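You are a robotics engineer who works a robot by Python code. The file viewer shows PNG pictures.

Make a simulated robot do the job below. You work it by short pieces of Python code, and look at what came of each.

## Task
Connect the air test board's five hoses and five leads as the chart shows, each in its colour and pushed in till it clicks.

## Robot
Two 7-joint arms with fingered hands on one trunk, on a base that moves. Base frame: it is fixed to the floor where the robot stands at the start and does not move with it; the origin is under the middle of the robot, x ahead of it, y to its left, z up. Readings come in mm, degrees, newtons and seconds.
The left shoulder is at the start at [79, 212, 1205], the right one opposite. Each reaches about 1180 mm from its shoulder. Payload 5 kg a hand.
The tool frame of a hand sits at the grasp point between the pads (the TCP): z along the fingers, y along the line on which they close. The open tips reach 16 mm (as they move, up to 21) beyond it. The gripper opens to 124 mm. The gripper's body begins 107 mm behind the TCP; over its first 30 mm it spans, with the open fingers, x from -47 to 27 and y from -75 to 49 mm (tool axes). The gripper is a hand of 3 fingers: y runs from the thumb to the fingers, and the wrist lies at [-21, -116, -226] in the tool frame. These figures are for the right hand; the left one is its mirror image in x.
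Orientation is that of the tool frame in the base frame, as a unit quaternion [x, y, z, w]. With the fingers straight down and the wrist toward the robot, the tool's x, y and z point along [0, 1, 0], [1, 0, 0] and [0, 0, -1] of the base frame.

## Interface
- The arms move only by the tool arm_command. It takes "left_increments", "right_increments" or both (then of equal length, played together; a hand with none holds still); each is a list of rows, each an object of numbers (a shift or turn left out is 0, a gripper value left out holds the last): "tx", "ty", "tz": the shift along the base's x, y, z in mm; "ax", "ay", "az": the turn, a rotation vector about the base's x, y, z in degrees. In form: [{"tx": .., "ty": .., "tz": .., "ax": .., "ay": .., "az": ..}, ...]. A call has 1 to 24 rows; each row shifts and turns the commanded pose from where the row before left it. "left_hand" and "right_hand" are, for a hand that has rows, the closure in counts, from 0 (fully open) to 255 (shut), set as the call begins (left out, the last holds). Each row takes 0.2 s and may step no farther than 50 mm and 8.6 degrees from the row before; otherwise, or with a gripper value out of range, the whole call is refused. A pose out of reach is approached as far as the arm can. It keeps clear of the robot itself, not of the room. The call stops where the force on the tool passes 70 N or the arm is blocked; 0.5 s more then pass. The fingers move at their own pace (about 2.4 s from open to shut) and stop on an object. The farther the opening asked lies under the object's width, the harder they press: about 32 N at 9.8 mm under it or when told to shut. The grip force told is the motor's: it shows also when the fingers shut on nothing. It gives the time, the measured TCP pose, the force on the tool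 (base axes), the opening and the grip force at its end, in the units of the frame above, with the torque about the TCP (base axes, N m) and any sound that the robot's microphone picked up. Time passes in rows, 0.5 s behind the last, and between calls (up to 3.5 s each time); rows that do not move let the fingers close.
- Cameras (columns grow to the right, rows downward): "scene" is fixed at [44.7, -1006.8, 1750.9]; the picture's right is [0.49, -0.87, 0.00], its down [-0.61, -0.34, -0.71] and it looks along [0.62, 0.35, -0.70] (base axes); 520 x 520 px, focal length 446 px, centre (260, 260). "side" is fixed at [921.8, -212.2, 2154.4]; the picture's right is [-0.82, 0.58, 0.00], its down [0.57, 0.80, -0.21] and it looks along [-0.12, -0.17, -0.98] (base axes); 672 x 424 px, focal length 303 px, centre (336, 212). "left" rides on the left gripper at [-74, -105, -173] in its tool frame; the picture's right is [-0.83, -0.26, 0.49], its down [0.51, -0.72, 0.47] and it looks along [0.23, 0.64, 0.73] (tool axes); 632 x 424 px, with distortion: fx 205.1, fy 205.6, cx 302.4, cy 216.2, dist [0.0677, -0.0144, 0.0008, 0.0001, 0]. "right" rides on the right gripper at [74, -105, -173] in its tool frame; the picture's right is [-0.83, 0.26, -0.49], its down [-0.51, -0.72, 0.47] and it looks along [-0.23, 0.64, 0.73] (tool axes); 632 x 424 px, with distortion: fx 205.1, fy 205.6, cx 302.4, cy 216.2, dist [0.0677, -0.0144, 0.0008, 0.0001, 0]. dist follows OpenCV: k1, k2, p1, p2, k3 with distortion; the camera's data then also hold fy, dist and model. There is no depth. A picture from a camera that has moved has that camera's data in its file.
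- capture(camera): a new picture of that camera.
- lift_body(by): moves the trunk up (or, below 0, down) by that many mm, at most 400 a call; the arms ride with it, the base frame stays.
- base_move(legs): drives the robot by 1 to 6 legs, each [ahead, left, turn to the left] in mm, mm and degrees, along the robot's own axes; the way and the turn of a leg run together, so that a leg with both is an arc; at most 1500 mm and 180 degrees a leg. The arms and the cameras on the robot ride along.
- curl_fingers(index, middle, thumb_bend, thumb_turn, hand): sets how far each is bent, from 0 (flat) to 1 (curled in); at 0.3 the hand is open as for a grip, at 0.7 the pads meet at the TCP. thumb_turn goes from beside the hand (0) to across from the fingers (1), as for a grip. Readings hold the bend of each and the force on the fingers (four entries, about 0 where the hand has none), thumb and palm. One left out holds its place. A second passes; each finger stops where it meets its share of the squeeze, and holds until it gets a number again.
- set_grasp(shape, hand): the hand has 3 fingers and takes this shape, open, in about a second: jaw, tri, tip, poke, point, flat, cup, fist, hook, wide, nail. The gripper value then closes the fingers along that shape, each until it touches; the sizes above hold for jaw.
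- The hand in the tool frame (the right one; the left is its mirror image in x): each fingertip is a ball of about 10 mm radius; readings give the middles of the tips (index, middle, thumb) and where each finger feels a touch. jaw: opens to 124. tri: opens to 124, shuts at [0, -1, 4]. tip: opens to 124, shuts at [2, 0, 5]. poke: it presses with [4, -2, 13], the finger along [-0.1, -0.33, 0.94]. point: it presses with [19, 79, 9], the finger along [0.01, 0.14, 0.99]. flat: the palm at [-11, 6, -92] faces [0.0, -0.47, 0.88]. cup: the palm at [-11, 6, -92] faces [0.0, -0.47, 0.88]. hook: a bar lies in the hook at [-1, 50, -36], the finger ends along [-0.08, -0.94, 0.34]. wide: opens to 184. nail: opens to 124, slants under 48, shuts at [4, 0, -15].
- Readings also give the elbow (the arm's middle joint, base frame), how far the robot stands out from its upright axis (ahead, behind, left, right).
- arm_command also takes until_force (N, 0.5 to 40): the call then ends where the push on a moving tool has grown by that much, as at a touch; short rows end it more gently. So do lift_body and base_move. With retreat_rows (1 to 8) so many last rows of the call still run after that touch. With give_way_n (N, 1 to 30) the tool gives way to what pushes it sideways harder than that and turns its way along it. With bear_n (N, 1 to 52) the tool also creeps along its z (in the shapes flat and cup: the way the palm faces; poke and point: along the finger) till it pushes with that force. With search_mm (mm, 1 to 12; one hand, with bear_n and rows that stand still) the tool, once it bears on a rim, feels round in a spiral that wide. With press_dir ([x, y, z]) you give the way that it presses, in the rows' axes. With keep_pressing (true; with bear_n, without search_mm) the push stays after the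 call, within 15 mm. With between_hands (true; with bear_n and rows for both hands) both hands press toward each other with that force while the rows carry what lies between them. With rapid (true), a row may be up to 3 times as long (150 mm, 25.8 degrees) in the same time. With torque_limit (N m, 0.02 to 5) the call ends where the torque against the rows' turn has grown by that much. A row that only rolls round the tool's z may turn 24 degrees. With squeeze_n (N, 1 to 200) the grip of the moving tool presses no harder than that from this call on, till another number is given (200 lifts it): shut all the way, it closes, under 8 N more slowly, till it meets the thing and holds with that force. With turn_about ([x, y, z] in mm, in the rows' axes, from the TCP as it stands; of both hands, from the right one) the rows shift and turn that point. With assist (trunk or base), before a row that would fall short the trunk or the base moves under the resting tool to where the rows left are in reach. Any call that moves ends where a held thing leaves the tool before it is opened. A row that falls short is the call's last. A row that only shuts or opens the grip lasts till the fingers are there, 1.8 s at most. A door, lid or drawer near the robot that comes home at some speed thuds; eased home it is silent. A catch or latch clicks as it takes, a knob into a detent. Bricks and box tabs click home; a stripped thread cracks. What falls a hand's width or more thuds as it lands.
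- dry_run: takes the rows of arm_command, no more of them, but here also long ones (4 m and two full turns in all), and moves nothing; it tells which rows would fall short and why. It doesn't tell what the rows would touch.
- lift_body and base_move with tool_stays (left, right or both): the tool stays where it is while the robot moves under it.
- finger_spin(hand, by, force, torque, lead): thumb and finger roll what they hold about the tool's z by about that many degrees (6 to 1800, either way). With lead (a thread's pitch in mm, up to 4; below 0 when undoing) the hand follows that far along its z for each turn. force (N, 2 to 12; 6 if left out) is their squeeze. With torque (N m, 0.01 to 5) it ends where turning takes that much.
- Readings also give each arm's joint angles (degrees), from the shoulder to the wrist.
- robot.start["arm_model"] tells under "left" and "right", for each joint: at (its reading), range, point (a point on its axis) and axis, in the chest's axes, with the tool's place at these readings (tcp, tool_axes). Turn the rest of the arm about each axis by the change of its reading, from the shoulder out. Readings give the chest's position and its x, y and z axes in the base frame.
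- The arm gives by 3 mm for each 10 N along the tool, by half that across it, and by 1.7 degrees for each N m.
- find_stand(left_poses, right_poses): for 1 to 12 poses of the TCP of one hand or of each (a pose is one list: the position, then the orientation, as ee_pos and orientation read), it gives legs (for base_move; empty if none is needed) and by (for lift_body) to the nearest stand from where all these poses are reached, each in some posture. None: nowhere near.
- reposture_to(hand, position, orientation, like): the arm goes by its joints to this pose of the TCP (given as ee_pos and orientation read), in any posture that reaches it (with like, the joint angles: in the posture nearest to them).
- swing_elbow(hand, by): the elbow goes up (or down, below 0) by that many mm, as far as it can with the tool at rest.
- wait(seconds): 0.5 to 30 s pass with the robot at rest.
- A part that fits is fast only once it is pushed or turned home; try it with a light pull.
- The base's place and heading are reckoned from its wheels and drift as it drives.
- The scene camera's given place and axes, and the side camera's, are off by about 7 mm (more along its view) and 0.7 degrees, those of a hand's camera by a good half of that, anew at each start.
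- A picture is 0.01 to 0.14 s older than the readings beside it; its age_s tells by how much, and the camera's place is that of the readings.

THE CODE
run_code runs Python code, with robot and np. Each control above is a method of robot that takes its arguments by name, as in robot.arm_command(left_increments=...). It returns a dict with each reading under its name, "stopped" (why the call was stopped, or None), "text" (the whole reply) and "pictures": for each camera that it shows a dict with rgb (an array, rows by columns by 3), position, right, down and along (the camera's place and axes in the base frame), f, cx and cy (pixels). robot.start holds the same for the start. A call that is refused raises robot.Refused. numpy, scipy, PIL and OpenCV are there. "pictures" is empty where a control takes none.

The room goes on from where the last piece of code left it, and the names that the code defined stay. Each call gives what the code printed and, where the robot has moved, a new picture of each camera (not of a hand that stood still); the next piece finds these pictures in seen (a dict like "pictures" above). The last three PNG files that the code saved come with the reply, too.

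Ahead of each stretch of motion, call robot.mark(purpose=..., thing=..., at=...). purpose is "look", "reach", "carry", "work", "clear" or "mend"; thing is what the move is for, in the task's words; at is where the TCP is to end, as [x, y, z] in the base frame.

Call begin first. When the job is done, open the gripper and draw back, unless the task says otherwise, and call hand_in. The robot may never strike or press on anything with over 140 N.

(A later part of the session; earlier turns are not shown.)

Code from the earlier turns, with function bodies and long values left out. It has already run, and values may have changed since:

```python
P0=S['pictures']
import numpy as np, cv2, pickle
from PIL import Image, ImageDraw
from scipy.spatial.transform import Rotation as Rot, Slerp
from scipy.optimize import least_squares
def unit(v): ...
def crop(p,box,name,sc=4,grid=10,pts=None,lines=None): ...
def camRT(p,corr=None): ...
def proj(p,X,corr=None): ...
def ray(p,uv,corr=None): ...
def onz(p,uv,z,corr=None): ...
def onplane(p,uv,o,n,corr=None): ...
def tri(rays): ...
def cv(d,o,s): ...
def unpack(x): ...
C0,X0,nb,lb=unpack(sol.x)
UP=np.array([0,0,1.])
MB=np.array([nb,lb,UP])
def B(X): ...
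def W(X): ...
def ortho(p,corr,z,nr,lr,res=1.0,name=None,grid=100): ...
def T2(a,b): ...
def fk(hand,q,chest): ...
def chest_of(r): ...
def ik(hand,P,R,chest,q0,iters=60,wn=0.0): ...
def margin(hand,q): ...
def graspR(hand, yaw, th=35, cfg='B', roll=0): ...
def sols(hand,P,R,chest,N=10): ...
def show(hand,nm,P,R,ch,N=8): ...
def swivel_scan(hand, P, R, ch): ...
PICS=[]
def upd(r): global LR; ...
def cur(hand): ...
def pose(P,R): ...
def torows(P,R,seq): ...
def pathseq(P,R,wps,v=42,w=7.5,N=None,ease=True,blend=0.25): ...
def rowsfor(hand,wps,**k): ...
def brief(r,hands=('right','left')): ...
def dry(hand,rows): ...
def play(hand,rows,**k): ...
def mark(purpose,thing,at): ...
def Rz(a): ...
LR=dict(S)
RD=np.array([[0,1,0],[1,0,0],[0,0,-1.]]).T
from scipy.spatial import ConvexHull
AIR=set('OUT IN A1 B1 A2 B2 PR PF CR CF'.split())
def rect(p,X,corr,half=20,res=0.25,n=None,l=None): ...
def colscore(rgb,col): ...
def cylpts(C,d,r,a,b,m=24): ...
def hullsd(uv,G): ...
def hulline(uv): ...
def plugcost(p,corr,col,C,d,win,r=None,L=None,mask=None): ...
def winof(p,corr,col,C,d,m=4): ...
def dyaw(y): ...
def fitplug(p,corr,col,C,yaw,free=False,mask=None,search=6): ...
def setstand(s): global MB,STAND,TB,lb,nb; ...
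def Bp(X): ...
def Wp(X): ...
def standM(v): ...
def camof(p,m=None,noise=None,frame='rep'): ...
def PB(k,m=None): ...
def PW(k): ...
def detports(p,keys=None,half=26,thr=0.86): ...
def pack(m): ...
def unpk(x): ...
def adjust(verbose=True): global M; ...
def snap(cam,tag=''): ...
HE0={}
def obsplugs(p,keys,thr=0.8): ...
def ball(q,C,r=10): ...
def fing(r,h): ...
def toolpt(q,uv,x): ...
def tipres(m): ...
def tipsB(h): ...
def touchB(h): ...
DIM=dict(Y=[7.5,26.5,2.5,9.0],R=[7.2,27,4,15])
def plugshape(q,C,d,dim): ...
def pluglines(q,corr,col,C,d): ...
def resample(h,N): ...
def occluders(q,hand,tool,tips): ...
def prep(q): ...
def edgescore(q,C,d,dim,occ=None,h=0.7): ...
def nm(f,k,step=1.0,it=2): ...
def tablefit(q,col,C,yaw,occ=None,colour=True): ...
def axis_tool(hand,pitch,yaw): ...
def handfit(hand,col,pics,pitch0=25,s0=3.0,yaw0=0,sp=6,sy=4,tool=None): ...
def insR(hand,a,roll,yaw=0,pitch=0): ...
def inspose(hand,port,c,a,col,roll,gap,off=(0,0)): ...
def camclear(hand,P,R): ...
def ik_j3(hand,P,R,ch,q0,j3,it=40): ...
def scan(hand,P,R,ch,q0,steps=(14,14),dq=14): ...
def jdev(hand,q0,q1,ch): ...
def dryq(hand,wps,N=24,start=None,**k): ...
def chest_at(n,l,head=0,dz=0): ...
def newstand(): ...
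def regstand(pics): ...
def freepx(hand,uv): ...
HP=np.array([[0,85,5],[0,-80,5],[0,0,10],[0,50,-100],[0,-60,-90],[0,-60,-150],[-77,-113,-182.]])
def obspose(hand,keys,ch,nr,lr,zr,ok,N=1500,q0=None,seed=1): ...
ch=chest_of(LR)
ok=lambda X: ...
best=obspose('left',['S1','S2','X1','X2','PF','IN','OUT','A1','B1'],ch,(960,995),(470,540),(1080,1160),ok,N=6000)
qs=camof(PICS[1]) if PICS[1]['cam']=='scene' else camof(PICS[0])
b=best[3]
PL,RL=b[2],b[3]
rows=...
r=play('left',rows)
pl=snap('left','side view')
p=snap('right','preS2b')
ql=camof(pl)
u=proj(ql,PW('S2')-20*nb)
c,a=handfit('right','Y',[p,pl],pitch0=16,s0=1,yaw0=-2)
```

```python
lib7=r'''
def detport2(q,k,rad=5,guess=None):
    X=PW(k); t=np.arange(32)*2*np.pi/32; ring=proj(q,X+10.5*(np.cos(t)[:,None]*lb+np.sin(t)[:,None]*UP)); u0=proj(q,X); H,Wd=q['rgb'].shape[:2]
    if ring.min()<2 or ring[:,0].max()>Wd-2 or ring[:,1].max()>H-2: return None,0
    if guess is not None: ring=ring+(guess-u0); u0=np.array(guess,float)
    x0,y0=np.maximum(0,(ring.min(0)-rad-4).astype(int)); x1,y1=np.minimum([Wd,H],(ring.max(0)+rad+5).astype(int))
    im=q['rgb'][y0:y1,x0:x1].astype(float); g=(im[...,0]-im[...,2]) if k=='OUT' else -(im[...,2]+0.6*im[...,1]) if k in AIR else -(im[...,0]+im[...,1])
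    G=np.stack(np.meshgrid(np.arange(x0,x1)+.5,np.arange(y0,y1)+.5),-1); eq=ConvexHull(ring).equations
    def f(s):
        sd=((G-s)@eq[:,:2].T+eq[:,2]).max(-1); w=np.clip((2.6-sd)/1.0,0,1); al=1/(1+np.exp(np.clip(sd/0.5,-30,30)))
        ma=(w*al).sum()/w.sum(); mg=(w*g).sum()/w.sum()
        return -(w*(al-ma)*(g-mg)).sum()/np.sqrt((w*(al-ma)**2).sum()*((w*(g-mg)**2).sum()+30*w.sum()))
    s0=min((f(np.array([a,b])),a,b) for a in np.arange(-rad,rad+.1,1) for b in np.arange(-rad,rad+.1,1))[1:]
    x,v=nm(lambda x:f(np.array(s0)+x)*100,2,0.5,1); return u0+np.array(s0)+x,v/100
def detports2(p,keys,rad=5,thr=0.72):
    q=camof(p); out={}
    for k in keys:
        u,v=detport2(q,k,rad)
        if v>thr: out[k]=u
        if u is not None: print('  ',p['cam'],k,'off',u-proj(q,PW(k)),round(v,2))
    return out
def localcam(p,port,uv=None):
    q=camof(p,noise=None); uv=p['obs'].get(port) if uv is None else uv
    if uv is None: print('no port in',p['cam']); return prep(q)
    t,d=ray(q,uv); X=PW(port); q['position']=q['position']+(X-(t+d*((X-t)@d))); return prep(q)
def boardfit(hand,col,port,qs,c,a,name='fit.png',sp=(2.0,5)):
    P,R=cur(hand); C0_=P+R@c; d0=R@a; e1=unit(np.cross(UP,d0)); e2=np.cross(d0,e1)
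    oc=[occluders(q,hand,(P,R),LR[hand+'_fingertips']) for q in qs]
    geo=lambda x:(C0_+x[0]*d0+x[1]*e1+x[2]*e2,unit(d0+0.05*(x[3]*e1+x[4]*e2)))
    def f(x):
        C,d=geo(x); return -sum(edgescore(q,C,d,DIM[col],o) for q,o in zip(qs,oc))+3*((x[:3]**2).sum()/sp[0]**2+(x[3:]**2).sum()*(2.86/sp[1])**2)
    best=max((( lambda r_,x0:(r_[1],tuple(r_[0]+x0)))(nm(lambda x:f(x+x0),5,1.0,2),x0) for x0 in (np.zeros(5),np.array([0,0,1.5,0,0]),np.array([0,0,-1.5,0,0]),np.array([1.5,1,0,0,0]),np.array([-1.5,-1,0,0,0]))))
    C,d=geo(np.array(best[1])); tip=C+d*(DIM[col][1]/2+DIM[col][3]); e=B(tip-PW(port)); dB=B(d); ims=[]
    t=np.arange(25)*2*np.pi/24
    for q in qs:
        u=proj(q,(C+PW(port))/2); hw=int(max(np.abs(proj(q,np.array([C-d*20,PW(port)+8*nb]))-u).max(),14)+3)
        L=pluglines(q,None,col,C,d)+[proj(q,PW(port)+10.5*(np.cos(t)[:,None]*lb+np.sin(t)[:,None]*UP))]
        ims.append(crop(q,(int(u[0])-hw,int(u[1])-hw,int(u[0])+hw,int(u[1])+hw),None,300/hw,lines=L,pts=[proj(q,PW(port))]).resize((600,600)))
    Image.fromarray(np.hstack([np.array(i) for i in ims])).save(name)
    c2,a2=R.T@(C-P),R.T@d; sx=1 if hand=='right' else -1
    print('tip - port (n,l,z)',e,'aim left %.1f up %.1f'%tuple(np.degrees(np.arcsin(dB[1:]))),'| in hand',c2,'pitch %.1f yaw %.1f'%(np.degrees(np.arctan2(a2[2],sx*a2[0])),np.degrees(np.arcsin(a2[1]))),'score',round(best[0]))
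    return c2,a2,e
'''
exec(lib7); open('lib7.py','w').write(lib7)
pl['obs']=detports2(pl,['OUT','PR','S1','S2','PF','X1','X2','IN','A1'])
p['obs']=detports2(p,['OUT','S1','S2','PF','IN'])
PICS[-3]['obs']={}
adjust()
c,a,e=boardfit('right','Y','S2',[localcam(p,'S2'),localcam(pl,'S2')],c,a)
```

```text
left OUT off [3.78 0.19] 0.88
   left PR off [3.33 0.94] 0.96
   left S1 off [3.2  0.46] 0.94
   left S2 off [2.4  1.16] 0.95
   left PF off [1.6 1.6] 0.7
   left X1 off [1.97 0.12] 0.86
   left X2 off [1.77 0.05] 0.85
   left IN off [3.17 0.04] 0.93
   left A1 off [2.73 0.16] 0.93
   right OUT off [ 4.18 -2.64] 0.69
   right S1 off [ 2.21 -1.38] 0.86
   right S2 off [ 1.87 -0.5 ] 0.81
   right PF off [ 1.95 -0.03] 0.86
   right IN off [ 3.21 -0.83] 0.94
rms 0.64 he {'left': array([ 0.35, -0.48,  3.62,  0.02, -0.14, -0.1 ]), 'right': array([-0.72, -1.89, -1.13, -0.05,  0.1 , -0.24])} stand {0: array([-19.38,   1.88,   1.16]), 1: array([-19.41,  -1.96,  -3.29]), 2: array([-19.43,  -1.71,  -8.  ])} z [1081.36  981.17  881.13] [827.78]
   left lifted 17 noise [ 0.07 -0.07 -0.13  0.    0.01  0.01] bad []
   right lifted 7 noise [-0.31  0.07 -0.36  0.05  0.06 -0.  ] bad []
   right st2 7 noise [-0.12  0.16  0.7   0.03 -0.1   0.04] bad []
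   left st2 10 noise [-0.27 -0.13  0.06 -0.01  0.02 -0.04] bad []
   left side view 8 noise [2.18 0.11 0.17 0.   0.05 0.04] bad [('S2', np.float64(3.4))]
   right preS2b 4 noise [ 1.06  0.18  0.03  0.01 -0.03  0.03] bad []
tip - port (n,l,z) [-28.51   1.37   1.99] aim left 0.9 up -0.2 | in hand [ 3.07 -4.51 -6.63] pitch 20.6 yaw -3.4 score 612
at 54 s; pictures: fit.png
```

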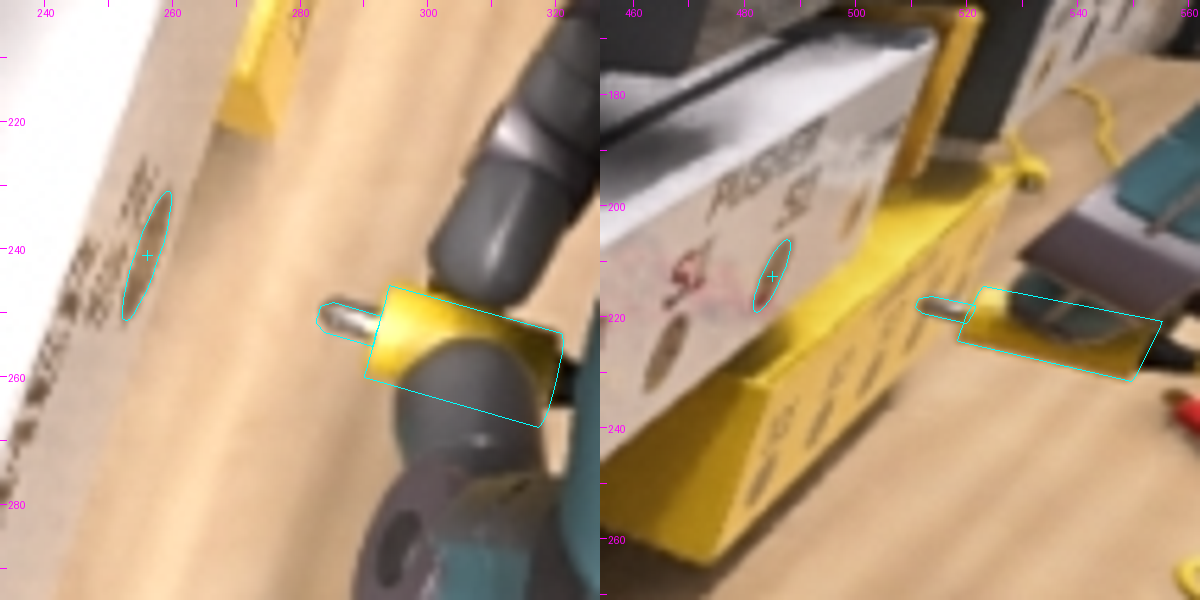

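```python
def rowB(n=0,l=0,z=0): 
    v=W([n,l,z]); return dict(tx=float(v[0]),ty=float(v[1]),tz=float(v[2]))
def viewcam(p,port,others,rad=5):
    # camera shifted so that the seen ports fall on the model (target port counts double)
    q=camof(p); ob_={}
    for k in [port]+list(others):
        u,v=detport2(q,k,rad)
        if v>0.78: ob_[k]=u
    p['obs2']=ob_
    if not ob_: print('no ports in',p['cam']); return prep(q)
    ks=list(ob_); w=np.array([1.5 if k==port else 1/(1+np.linalg.norm(PB(k)-PB(port))/100) for k in ks]); p0=q['position'].copy()
    def f(x):
        q['position']=p0+x; return np.r_[((proj(q,np.array([PW(k) for k in ks]))-np.array([ob_[k] for k in ks]))*w[:,None]/0.3).ravel(),x/1.5]
    o=least_squares(f,np.zeros(3),loss='soft_l1'); q['position']=p0+o.x
    print('  ',p['cam'],'shift',B(o.x),{k:np.round(ob_[k]-proj(q,PW(k)),1).tolist() for k in ks}); return prep(q)
mark('work','yellow lead into PUSHER S2',PW('S2')-15*nb)
r=play('right',[rowB(5,-0.4,-0.3),rowB(9,-0.5,-0.4),rowB(7,-0.5,-0.4),rowB(3,0,0)],until_force=4); fing(r,'right')
p=snap('right','S2-4'); pl=snap('left','S2-4')
c,a,e=boardfit('right','Y','S2',[viewcam(p,'S2',['S1','PF']),viewcam(pl,'S2',['S1','PR','X1','IN','OUT'])],c,a)
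```

```text
stopped: None | t 56.2
  right B [1021.72  142.7   973.6 ] F [-0.64  0.31  0.3 ] open 3.5 grip 5.1 q [-22.9, 139.9, 36.8, 98.5, 96.1, -59.2, 152.0] el [ 602.  -70. 1404.]
   ['right_touch: [[0.7, 3.8, -6.2], -, [0.6, -9.9, -8.4]]', "right joints allow a turn about the tool's z of: [70.0, -360.0]"]
  tips [[5.5, 11.1, -12.9], [-13.0, -3.2, -69.8], [3.4, -16.7, -15.9]] ff [7.2, 0.0, 0.0, 0.0, 7.4, 0.0] bend [0.74, 1.0, 0.5, 1.0] mom [ 0.01 -0.02  0.  ]
no ports in right
   left shift [2.31 0.63 0.74] {'S2': [-0.1, 0.3], 'S1': [0.3, -0.3], 'PR': [0.3, -0.3], 'X1': [-0.1, -0.4], 'IN': [0.1, -0.2], 'OUT': [0.3, -0.2]}
tip - port (n,l,z) [-6.32 -0.03 -0.23] aim left 0.6 up -0.2 | in hand [ 2.24 -3.49 -6.15] pitch 20.4 yaw -3.1 score 565
at 56 s; pictures: scene, right, side, fit.png
```

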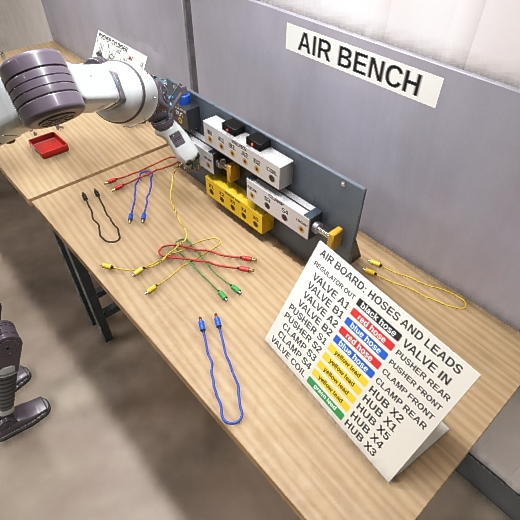

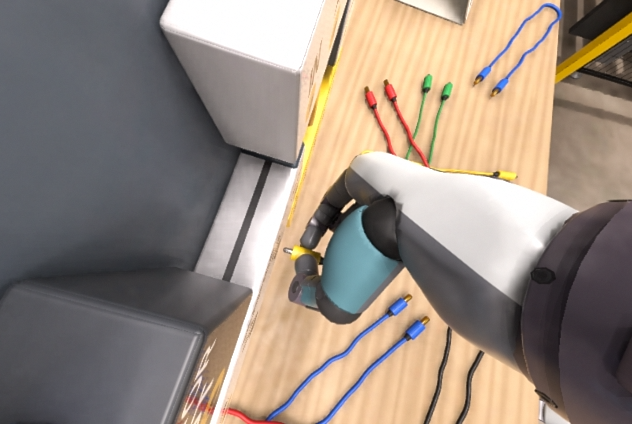

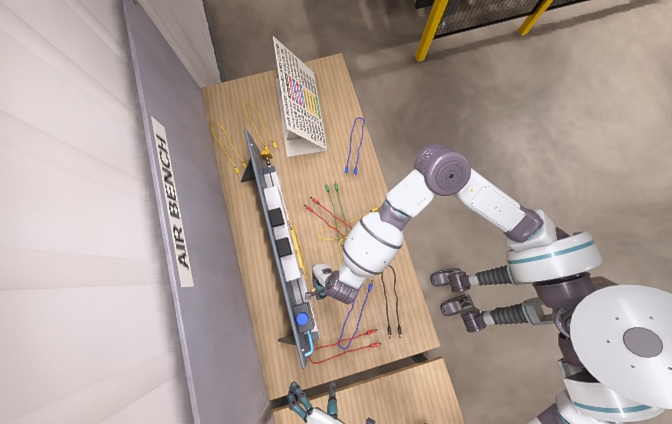

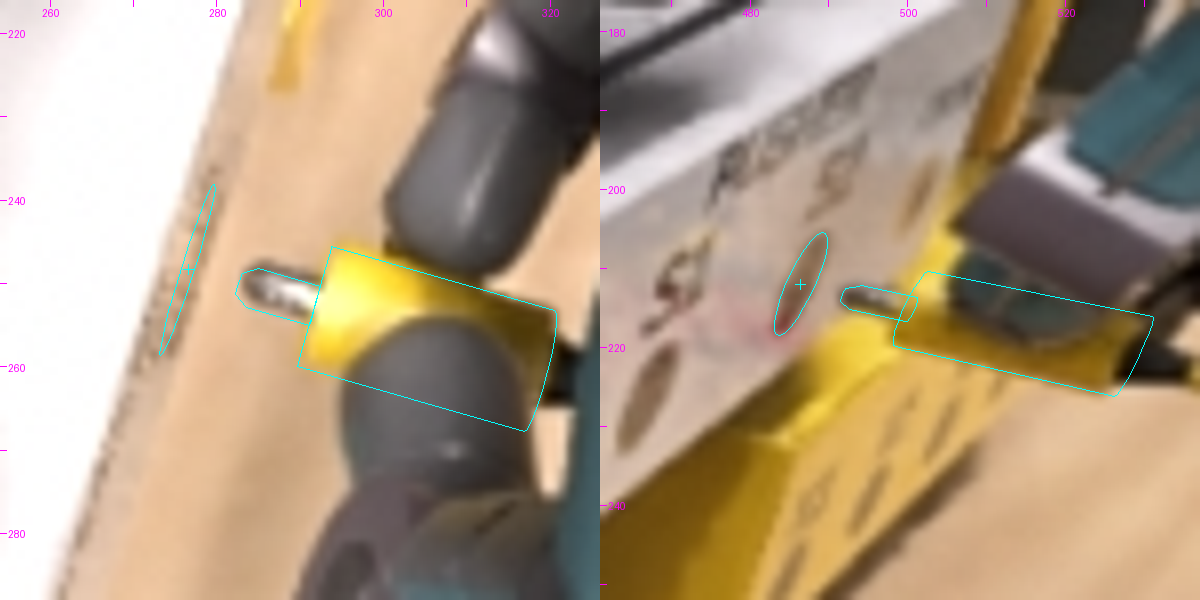

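```python
def look2(port,col,hand='right',others=('S1','PR','X1','IN','OUT'),own=()):
    global c,a
    oh='left' if hand=='right' else 'right'
    p=snap(hand,port); po=snap(oh,port)
    c,a,e=boardfit(hand,col,port,[viewcam(p,port,own) if own else prep(camof(p)),viewcam(po,port,[k for k in others if k!=port])],c,a); return e
r=play('right',[rowB(2,-0.5,0)]+[rowB(1.5)]*10,until_force=4); fing(r,'right')
e=look2('S2','Y')
```

```text
stopped: stopped in row 9 (right hand): the force on the tool changed by as much as was asked; the commanded pose now lies on the row's line, as far along as the tool got | t 58.9
  right B [1030.42  142.69  974.1 ] F [-0.28 -0.1   0.1 ] open 4.0 grip 12.0 q [-28.2, 137.1, 44.3, 96.6, 92.4, -63.9, 151.5] el [ 603.  -89. 1374.]
   ['right_touch: [[0.8, 3.6, -5.9], -, [0.8, -10.0, -7.3]]', "right joints allow a turn about the tool's z of: [70.0, -360.0]", "stopped in row 9 (right hand): the force on the tool changed by as much as was asked; the commanded pose now lies on the row's line, as far along as the tool got"]
  tips [[7.4, 11.5, -13.4], [-12.3, -2.9, -71.5], [1.1, -17.4, -15.8]] ff [11.0, 0.0, 0.0, 0.1, 11.5, 0.1] bend [0.74, 1.0, 0.5, 1.0] mom [ 0.01 -0.04  0.03]
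   left shift [2.2  0.54 0.38] {'S2': [-0.1, 0.2], 'S1': [0.3, -0.2], 'PR': [0.3, -0.2], 'X1': [-0.2, -0.5], 'IN': [0.2, -0.2], 'OUT': [0.5, -0.2]}
tip - port (n,l,z) [0.27 1.91 0.68] aim left 5.9 up -0.7 | in hand [ 0.6  -3.47 -7.45] pitch 23.4 yaw -7.5 score 496
at 59 s; pictures: scene, right, side, fit.png
```

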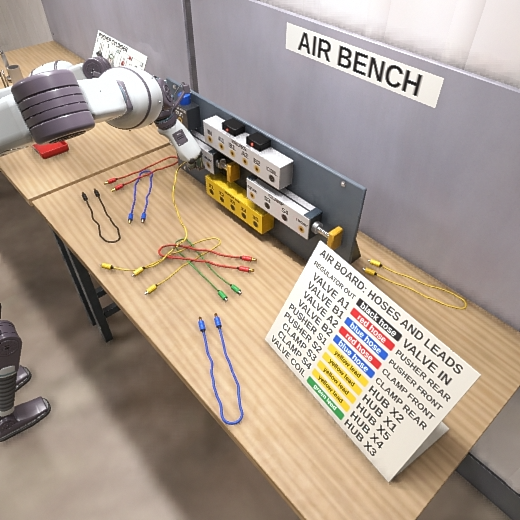

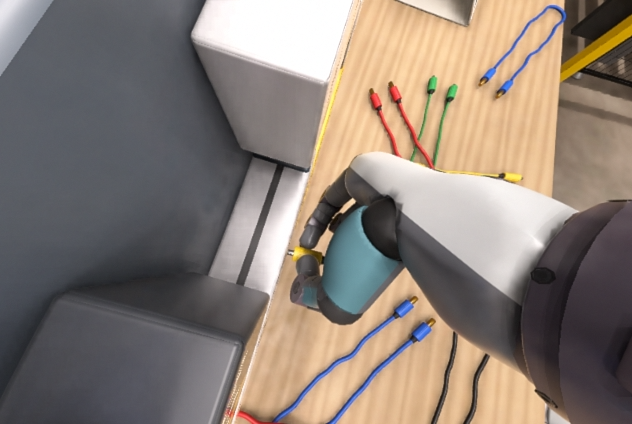

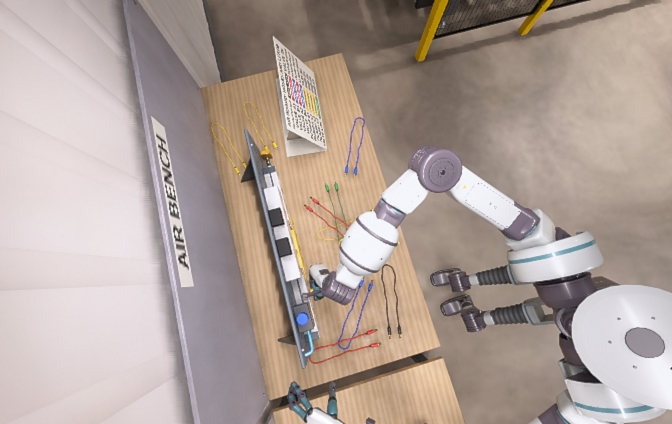

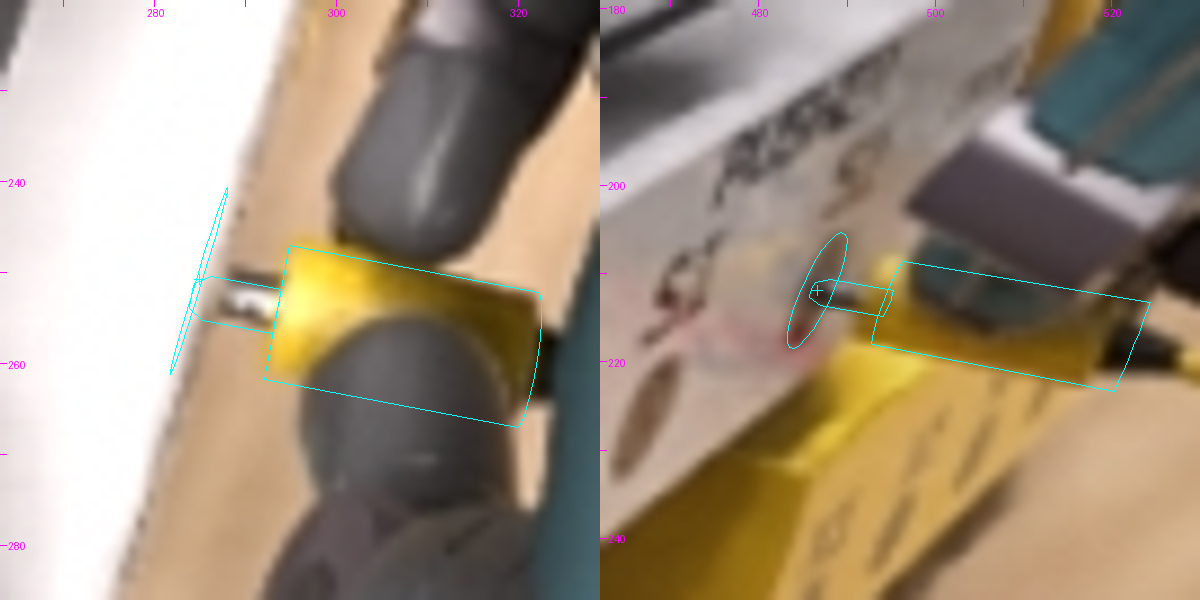

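```python
r=play('right',[rowB(0.5,0.7,0),rowB(0.8,0.6,0)]+[rowB(1.0)]*9,until_force=14); fing(r,'right')
p=snap('right','S2 push'); pl=snap('left','S2 push')
def pair(p,pl,port,name='a.png',hw=(30,30)):
    ims=[]
    for k,h in zip((p,pl),hw):
        u=proj(camof(k),PW(port)-15*nb); ims.append(np.array(crop(k,(int(u[0])-h,int(u[1])-h,int(u[0])+h,int(u[1])+h),None,300/h).resize((600,600))))
    Image.fromarray(np.hstack(ims)).save(name)
pair(p,pl,'S2')
```

```text
stopped: None | t 61.2
  right B [1037.99  143.45  974.7 ] F [-7.14  1.62 -1.1 ] open 4.6 grip 11.5 q [-28.8, 137.7, 44.5, 95.3, 92.8, -63.8, 150.8] el [ 607.  -82. 1374.]
   ['right_touch: [[1.6, 3.4, -5.8], -, [1.0, -10.4, -7.9]]', "right joints allow a turn about the tool's z of: [70.0, -360.0]"]
  tips [[6.1, 11.0, -12.4], [-12.3, -2.9, -71.5], [1.1, -17.4, -15.8]] ff [11.8, 0.0, 0.0, 0.1, 13.3, 0.1] bend [0.74, 1.0, 0.5, 1.0] mom [ 0.01 -0.06  0.  ]
at 61 s; pictures: scene, right, side, a.png
```

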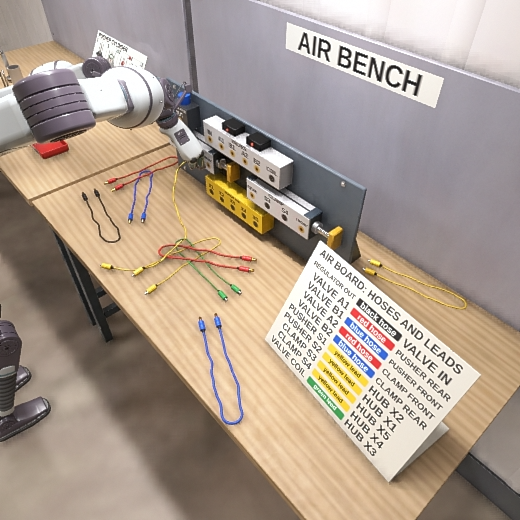

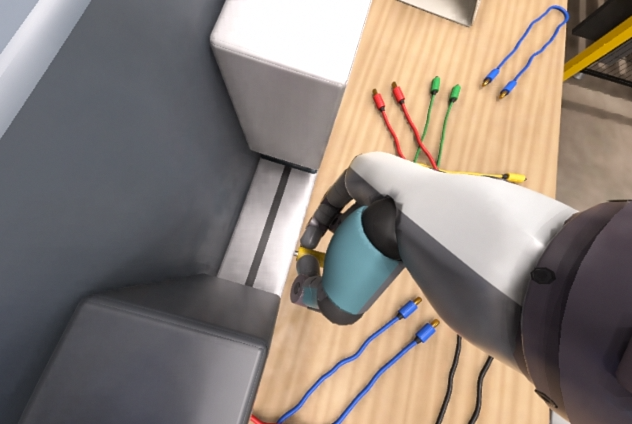

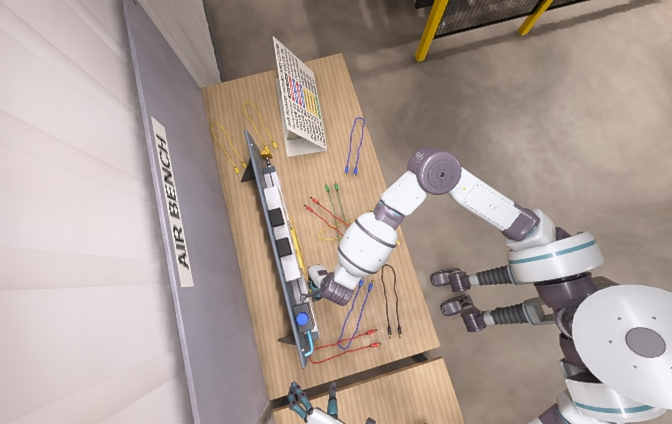

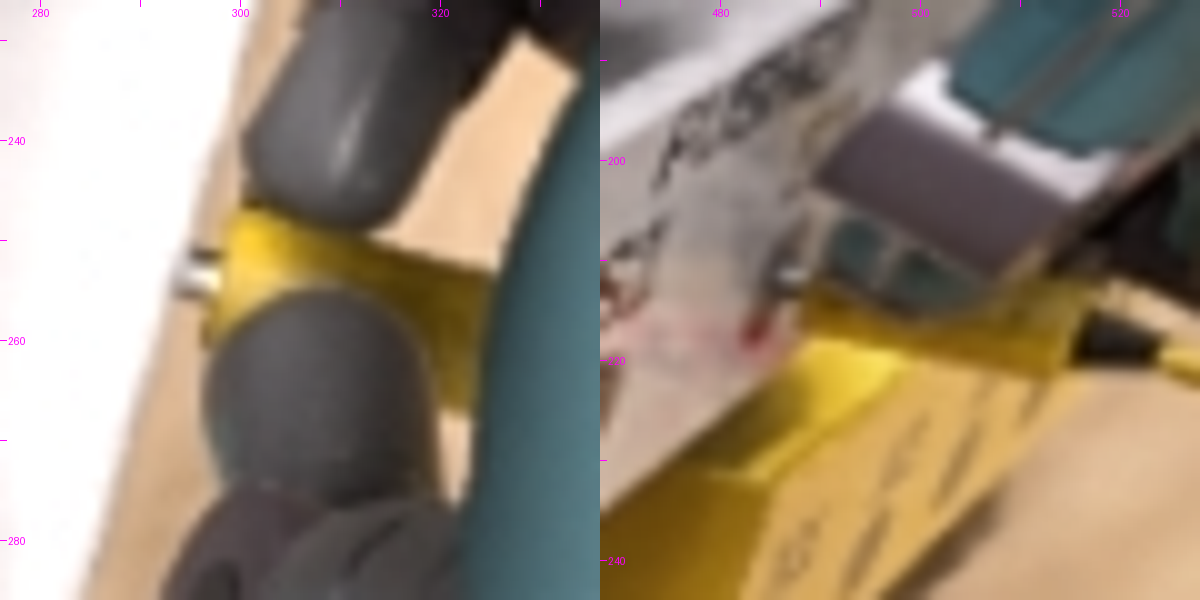

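```python
r=play('right',[dict(tz=0)]*4,right_hand=255,squeeze_n=200); fing(r,'right')
p=snap('right','S2 sq'); pl=snap('left','S2 sq'); pair(p,pl,'S2')
```

```text
stopped: None | t 62.1
  right B [1038.21  143.42  974.9 ] F [-6.97  2.31  1.2 ] open 2.5 grip 31.7 q [-28.7, 137.8, 44.5, 95.3, 92.8, -63.8, 150.8] el [ 607.  -82. 1374.]
   ['left_mean force: [-0.17, -0.09, 0.15]', 'right_mean force: [-6.78, 3.62, -0.48]', 'right_touch: [[-0.5, 3.8, -5.2], -, [1.1, -9.9, -6.7]]', "right joints allow a turn about the tool's z of: [70.0, -360.0]"]
  tips [[6.1, 11.0, -12.4], [-12.3, -2.9, -71.5], [1.1, -17.4, -15.8]] ff [27.7, 0.0, 0.1, 0.1, 29.6, 0.0] bend [0.74, 1.0, 0.5, 1.0] mom [-0.03 -0.1   0.  ]
at 62 s; pictures: scene, side, a.png
```

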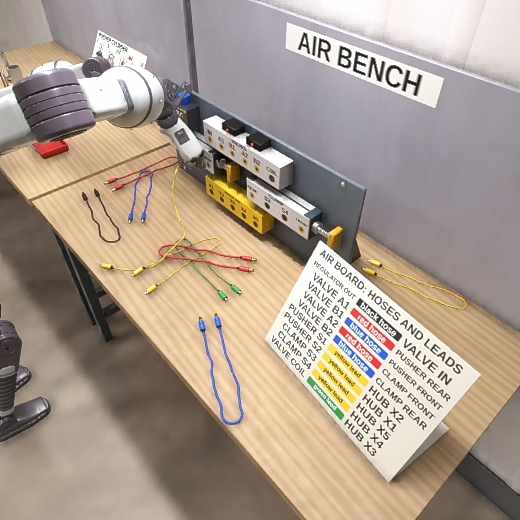

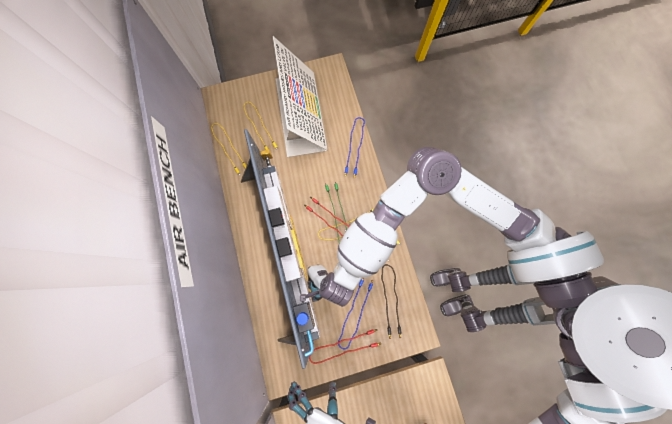

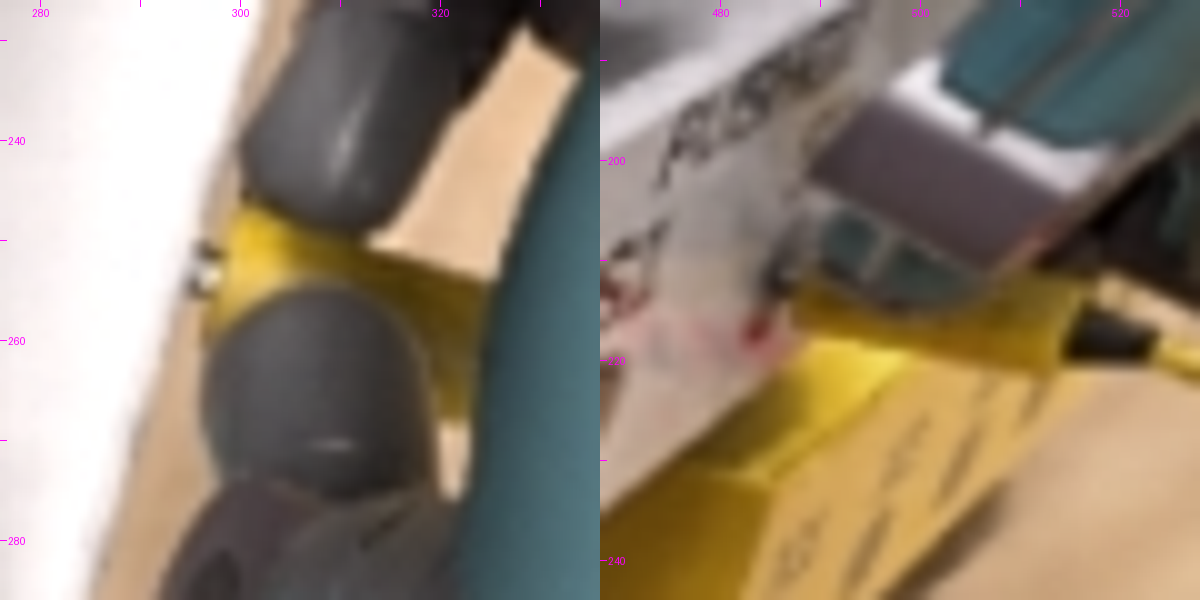

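```python
r=play('right',[rowB(0.8,0.4,0)]+[rowB(0.8)]*8,until_force=14); fing(r,'right')
p=snap('right','S2 sq'); pl=snap('left','S2 sq'); pair(p,pl,'S2')
```

```text
stopped: stopped in row 9 (right hand): the force on the tool changed by as much as was asked; the commanded pose now lies on the row's line, as far along as the tool got | t 64.7
  right B [1042.13  144.06  974.8 ] F [-6.01 -0.1   2.9 ] open 2.1 grip 31.8 q [-28.9, 138.1, 44.5, 94.7, 93.0, -63.7, 150.7] el [ 613.  -79. 1373.]
   ['right_touch: [[2.9, 5.7, -4.5], -, [1.6, -9.7, -7.1]]', "right joints allow a turn about the tool's z of: [60.0, -360.0]", 'heard: snap', "stopped in row 9 (right hand): the force on the tool changed by as much as was asked; the commanded pose now lies on the row's line, as far along as the tool got"]
  tips [[6.1, 11.0, -12.4], [-12.3, -2.9, -71.5], [0.5, -16.1, -15.6]] ff [36.9, 0.1, 0.0, 0.1, 31.3, 0.0] bend [0.74, 1.0, 0.5, 1.0] mom [-0.02 -0.09 -0.03]
at 65 s; pictures: scene, right, side, a.png
```

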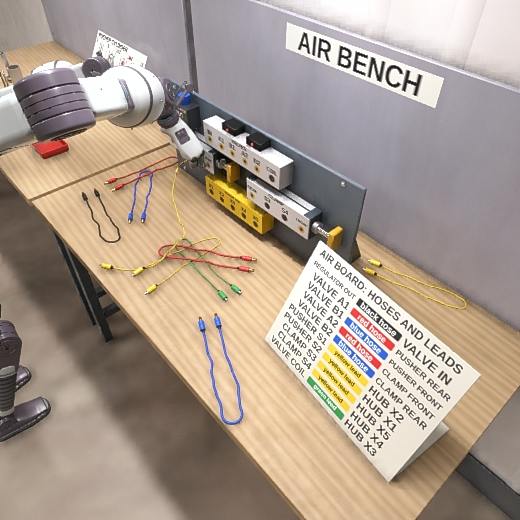

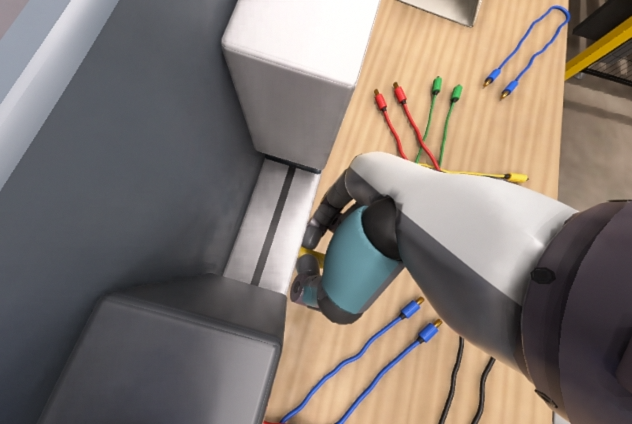

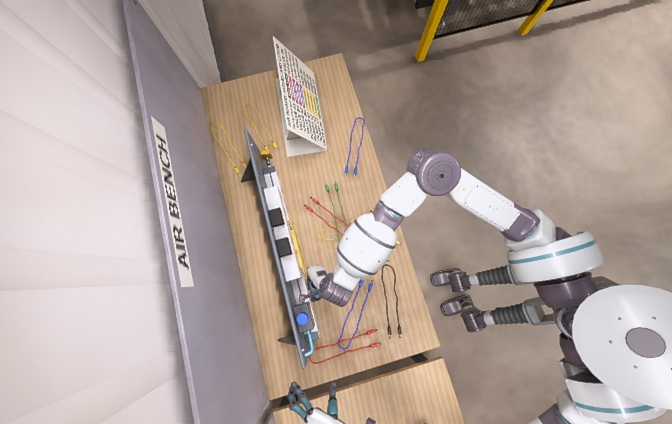

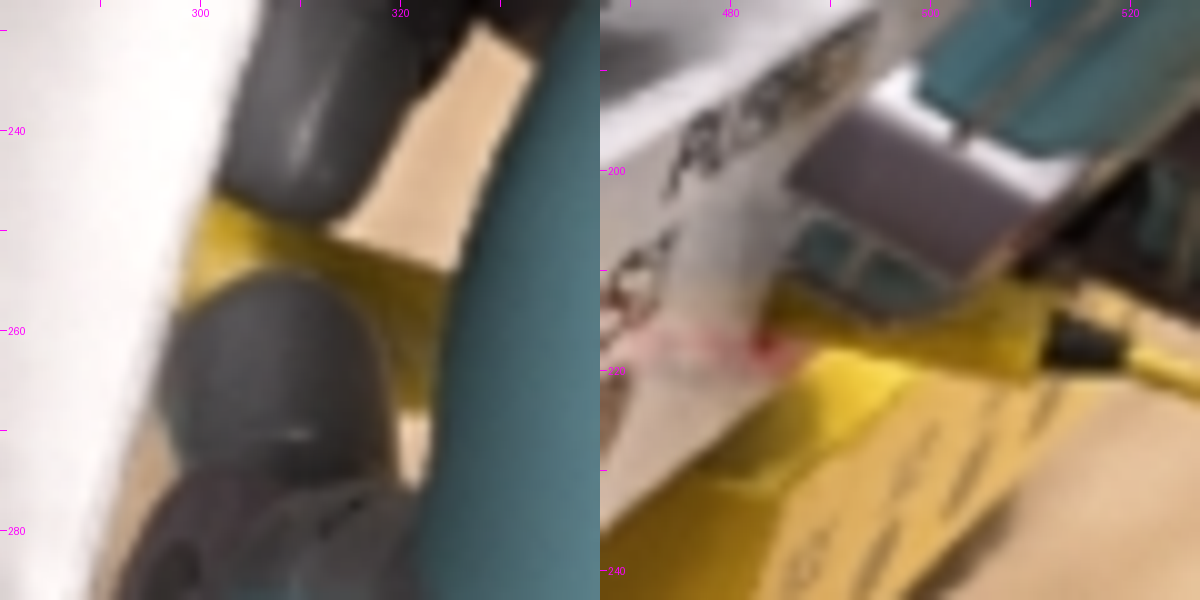

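```python
r=play('right',[rowB(-1.2)]*3+[rowB(0)]*2); fing(r,'right')
pl=snap('left','S2 pull'); p=snap('right','S2 pull'); pair(p,pl,'S2')
```

```text
stopped: None | t 65.8
  right B [1040.52  145.61  975.6 ] F [3.13 1.64 1.7 ] open 2.0 grip 32.2 q [-28.7, 138.0, 44.4, 95.1, 93.0, -63.7, 150.8] el [ 613.  -82. 1372.]
   ['left_mean force: [0.2, -0.08, 0.06]', 'right_mean force: [3.14, 0.17, 1.04]', 'right_touch: [[1.8, 4.4, -6.7], -, [2.9, -10.0, -7.1]]', "right joints allow a turn about the tool's z of: [70.0, -360.0]"]
  tips [[6.1, 11.0, -12.4], [-12.3, -2.9, -71.5], [1.9, -16.3, -15.4]] ff [28.5, 0.0, 0.0, 0.1, 30.8, 0.1] bend [0.74, 1.0, 0.5, 1.0] mom [-0.01  0.02  0.03]
at 66 s; pictures: scene, side, a.png
```

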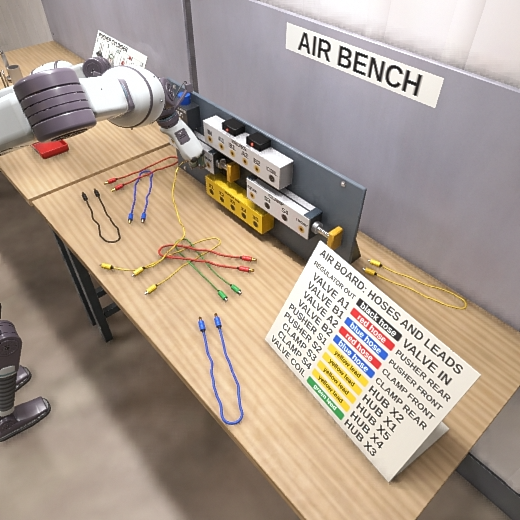

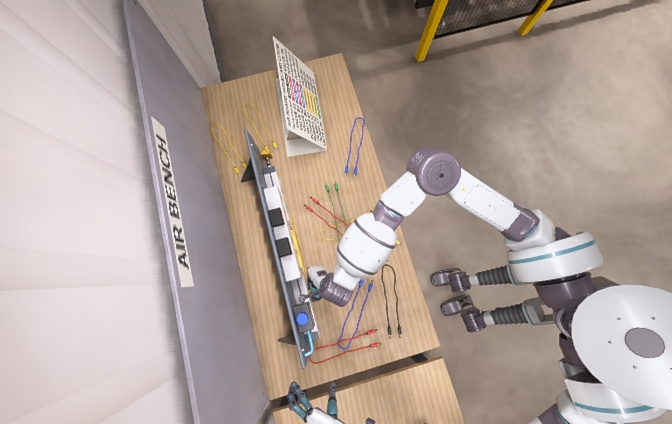

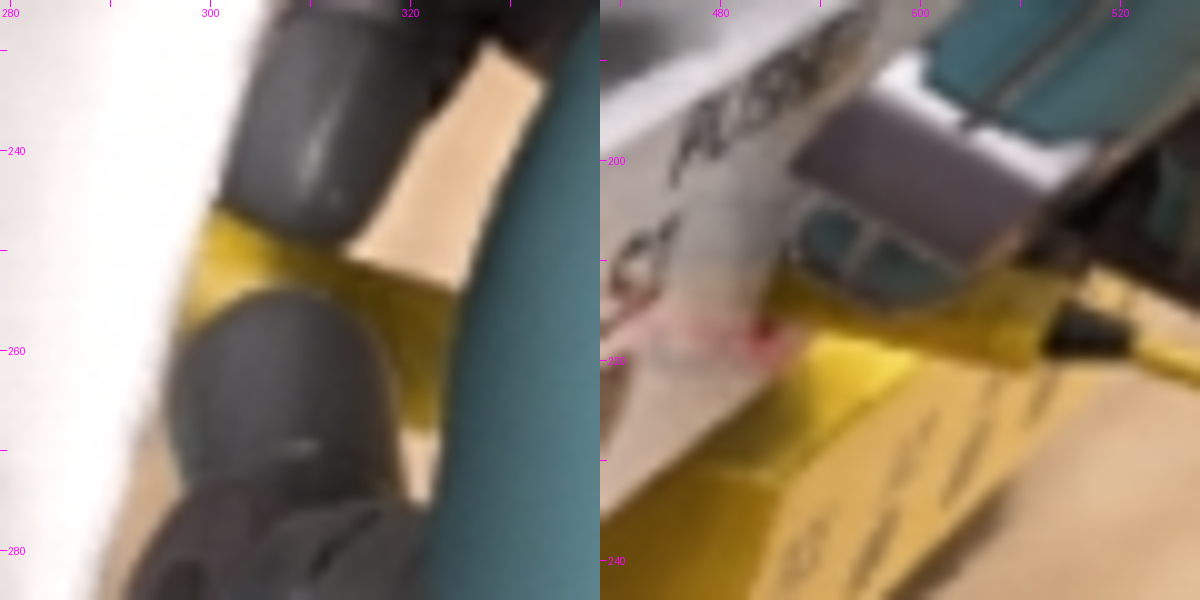

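```python
def release(hand,thing,back=35,up=45,cnt=198):
    P,R=cur(hand); P1=P-R[:,2]*22-nb*6; P2=P1-R[:,2]*(up-22)-nb*back
    mark('clear',thing,P2)
    rows=[rowB(0.4),rowB(0)]+torows(P,R,pathseq(P,R,[(P1,R),(P2,R)],v=16))
    return play(hand,rows,**{hand+'_hand':cnt},until_force=10)
r=release('right','yellow lead in PUSHER S2'); fing(r,'right')
p=snap('right','after S2'); pl=snap('left','after S2'); ps=snap('side'); pc=snap('scene')
def orthoB(p,z,nr,lr,res,name=None,grid=50):
    q=camof(p); ns=np.arange(nr[1],nr[0],-res); ls=np.arange(lr[1],lr[0],-res)
    N,L=np.meshgrid(ns,ls,indexing='ij'); X=Wp(np.stack([N,L,np.full_like(N,z)],-1))
    uv=proj(q,X).astype(np.float32)-0.5; Rc,t=camRT(q); cc=(X-t)@Rc; bad=(cc[...,2]<20)|(np.hypot(cc[...,0],cc[...,1])>1.9*cc[...,2]); uv[bad]=-10
    im=Image.fromarray(cv2.remap(p['rgb'],uv[...,0],uv[...,1],cv2.INTER_CUBIC)); d=ImageDraw.Draw(im)
    for n in range(int(np.ceil(nr[0]/grid))*grid,int(nr[1]),grid):
        y=(nr[1]-n)/res; d.text((2,y-5),str(n),fill=(255,0,255))
        for l in range(int(np.ceil(lr[0]/grid))*grid,int(lr[1]),grid):
            x=(lr[1]-l)/res; d.line([(x-3,y),(x+3,y)],fill=(255,0,255)); d.line([(x,y-3),(x,y+3)],fill=(255,0,255))
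    for l in range(int(np.ceil(lr[0]/grid))*grid,int(lr[1]),grid): d.text(((lr[1]-l)/res-10,2),str(l),fill=(255,0,255))
    if name: im.save(name)
    return im
orthoB(pc,827.5,(600,1050),(-350,250),0.7,'b.png')
u=proj(camof(pl),PW('S2')); crop(pl,(u[0]-40,u[1]-40,u[0]+110,u[1]+90),'a.png',5)
```

```text
stopped: None | t 70.6
  right B [ 984.33  124.84 1012.5 ] F [-0.39  0.5   0.4 ] open 28.3 grip 0.1 q [-21.4, 131.9, 42.5, 104.2, 92.1, -67.0, 152.2] el [ 559. -120. 1392.]
   ["right joints allow a turn about the tool's z of: [70.0, -360.0]"]
  tips [[4.1, 23.7, -15.1], [-13.0, -4.9, -56.7], [3.0, -26.2, -15.7]] ff [0.0, 0.0, 0.1, 0.1, 0.0, 0.1] bend [0.71, 0.93, 0.5, 1.0] mom [ 0.03 -0.04 -0.03]
at 71 s; pictures: scene, right, side, b.png, a.png
```

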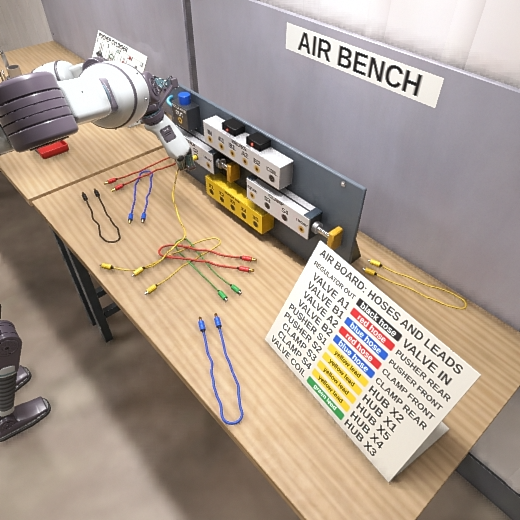

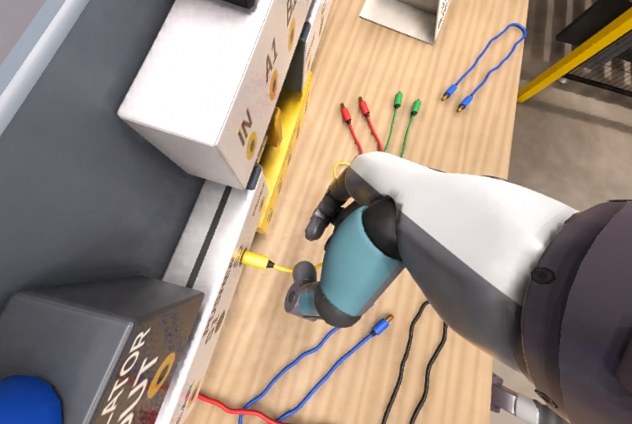

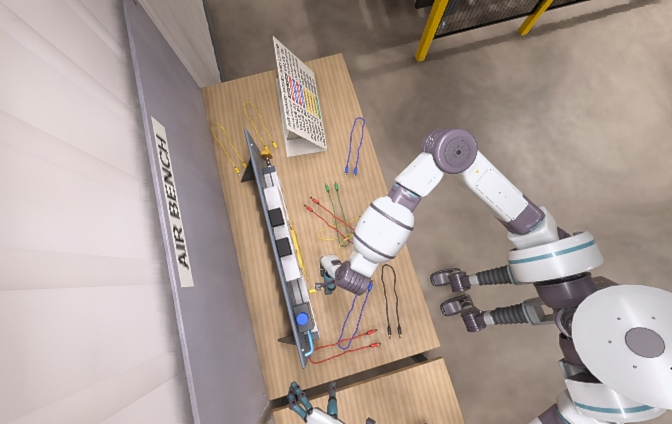

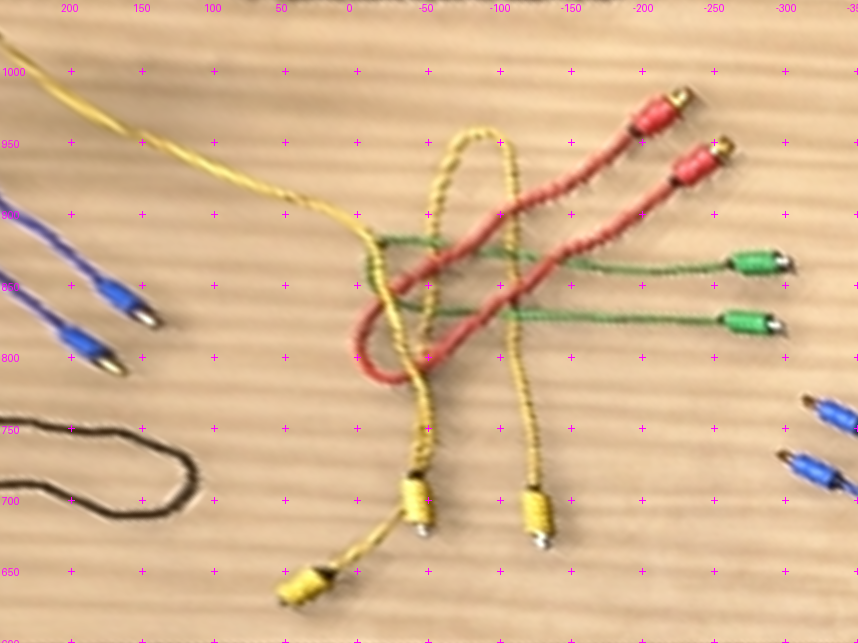

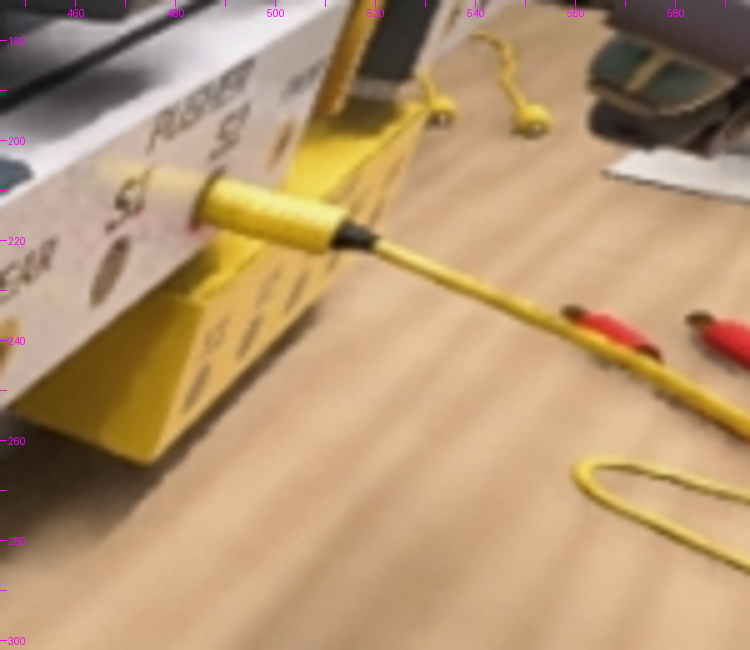

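```python
def hoverpose(hand,C,yaw,th):
    R=graspR(hand,yaw,th); sx=1 if hand=='right' else -1; d=dyaw(yaw)
    return C+UP*62-d*48-R@np.array([sx*1,-1.5,-7.]),R
def midR(R0,R1,s): return Slerp([0,1],Rot.from_matrix([R0,R1]))(s).as_matrix()
Cb,yb,s=fitplug(camof(pc),None,'Y',Wp([641,36,827.5]),112); print(Bp(Cb),yb,s)
Ph,Rh=hoverpose('right',Cb,yb,38); P,R=cur('right')
wps=[(Wp([860,90,1020]),midR(R,Rh,0.4)),(Ph,Rh)]
aa=axis_tool('right',30,-3); Pi,Ri=inspose('right','X1',c,aa,'Y',12,-10)
print(dryq('right',wps+[(Ph-UP*60,Rh),(Wp([800,60,930]),midR(Rh,Ri,0.5)),(Pi-60*nb,Ri),(Pi,Ri)]))
mark('reach','yellow lead, second plug',Cb)
r=play('right',rowsfor('right',wps,v=42,w=8))
p=snap('right','hover Y1b'); q=camof(p)
def showfit(q,col,C,yaw,name='a.png',hw=45):
    u=proj(q,C); crop(q,(int(u[0])-hw,int(u[1])-hw,int(u[0])+hw,int(u[1])+hw),name,360/hw,lines=pluglines(q,None,col,C,dyaw(yaw)))
Cb,yb,s=tablefit(q,'Y',Cb,yb); print(Bp(Cb),yb,s); showfit(q,'Y',Cb,yb)
```

```text
[639.43  32.7  827.5 ] 119.83875451138874 0.8651702155009523
every row is in reach
stopped: None | t 74.4
  right B [664.98   2.97 882.3 ] F [ 0.6  -0.21  0.1 ] open 28.2 grip 0.0 q [-7.4, 66.4, 33.5, 113.0, 117.1, -67.8, -16.6] el [ 198. -227. 1046.]
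   ["right joints allow a turn about the tool's z of: [220.0, -160.0]"]
[638.59  36.19 827.5 ] 124.59639814262935 197.48273924054308
at 74 s; pictures: scene, right, side, a.png
```

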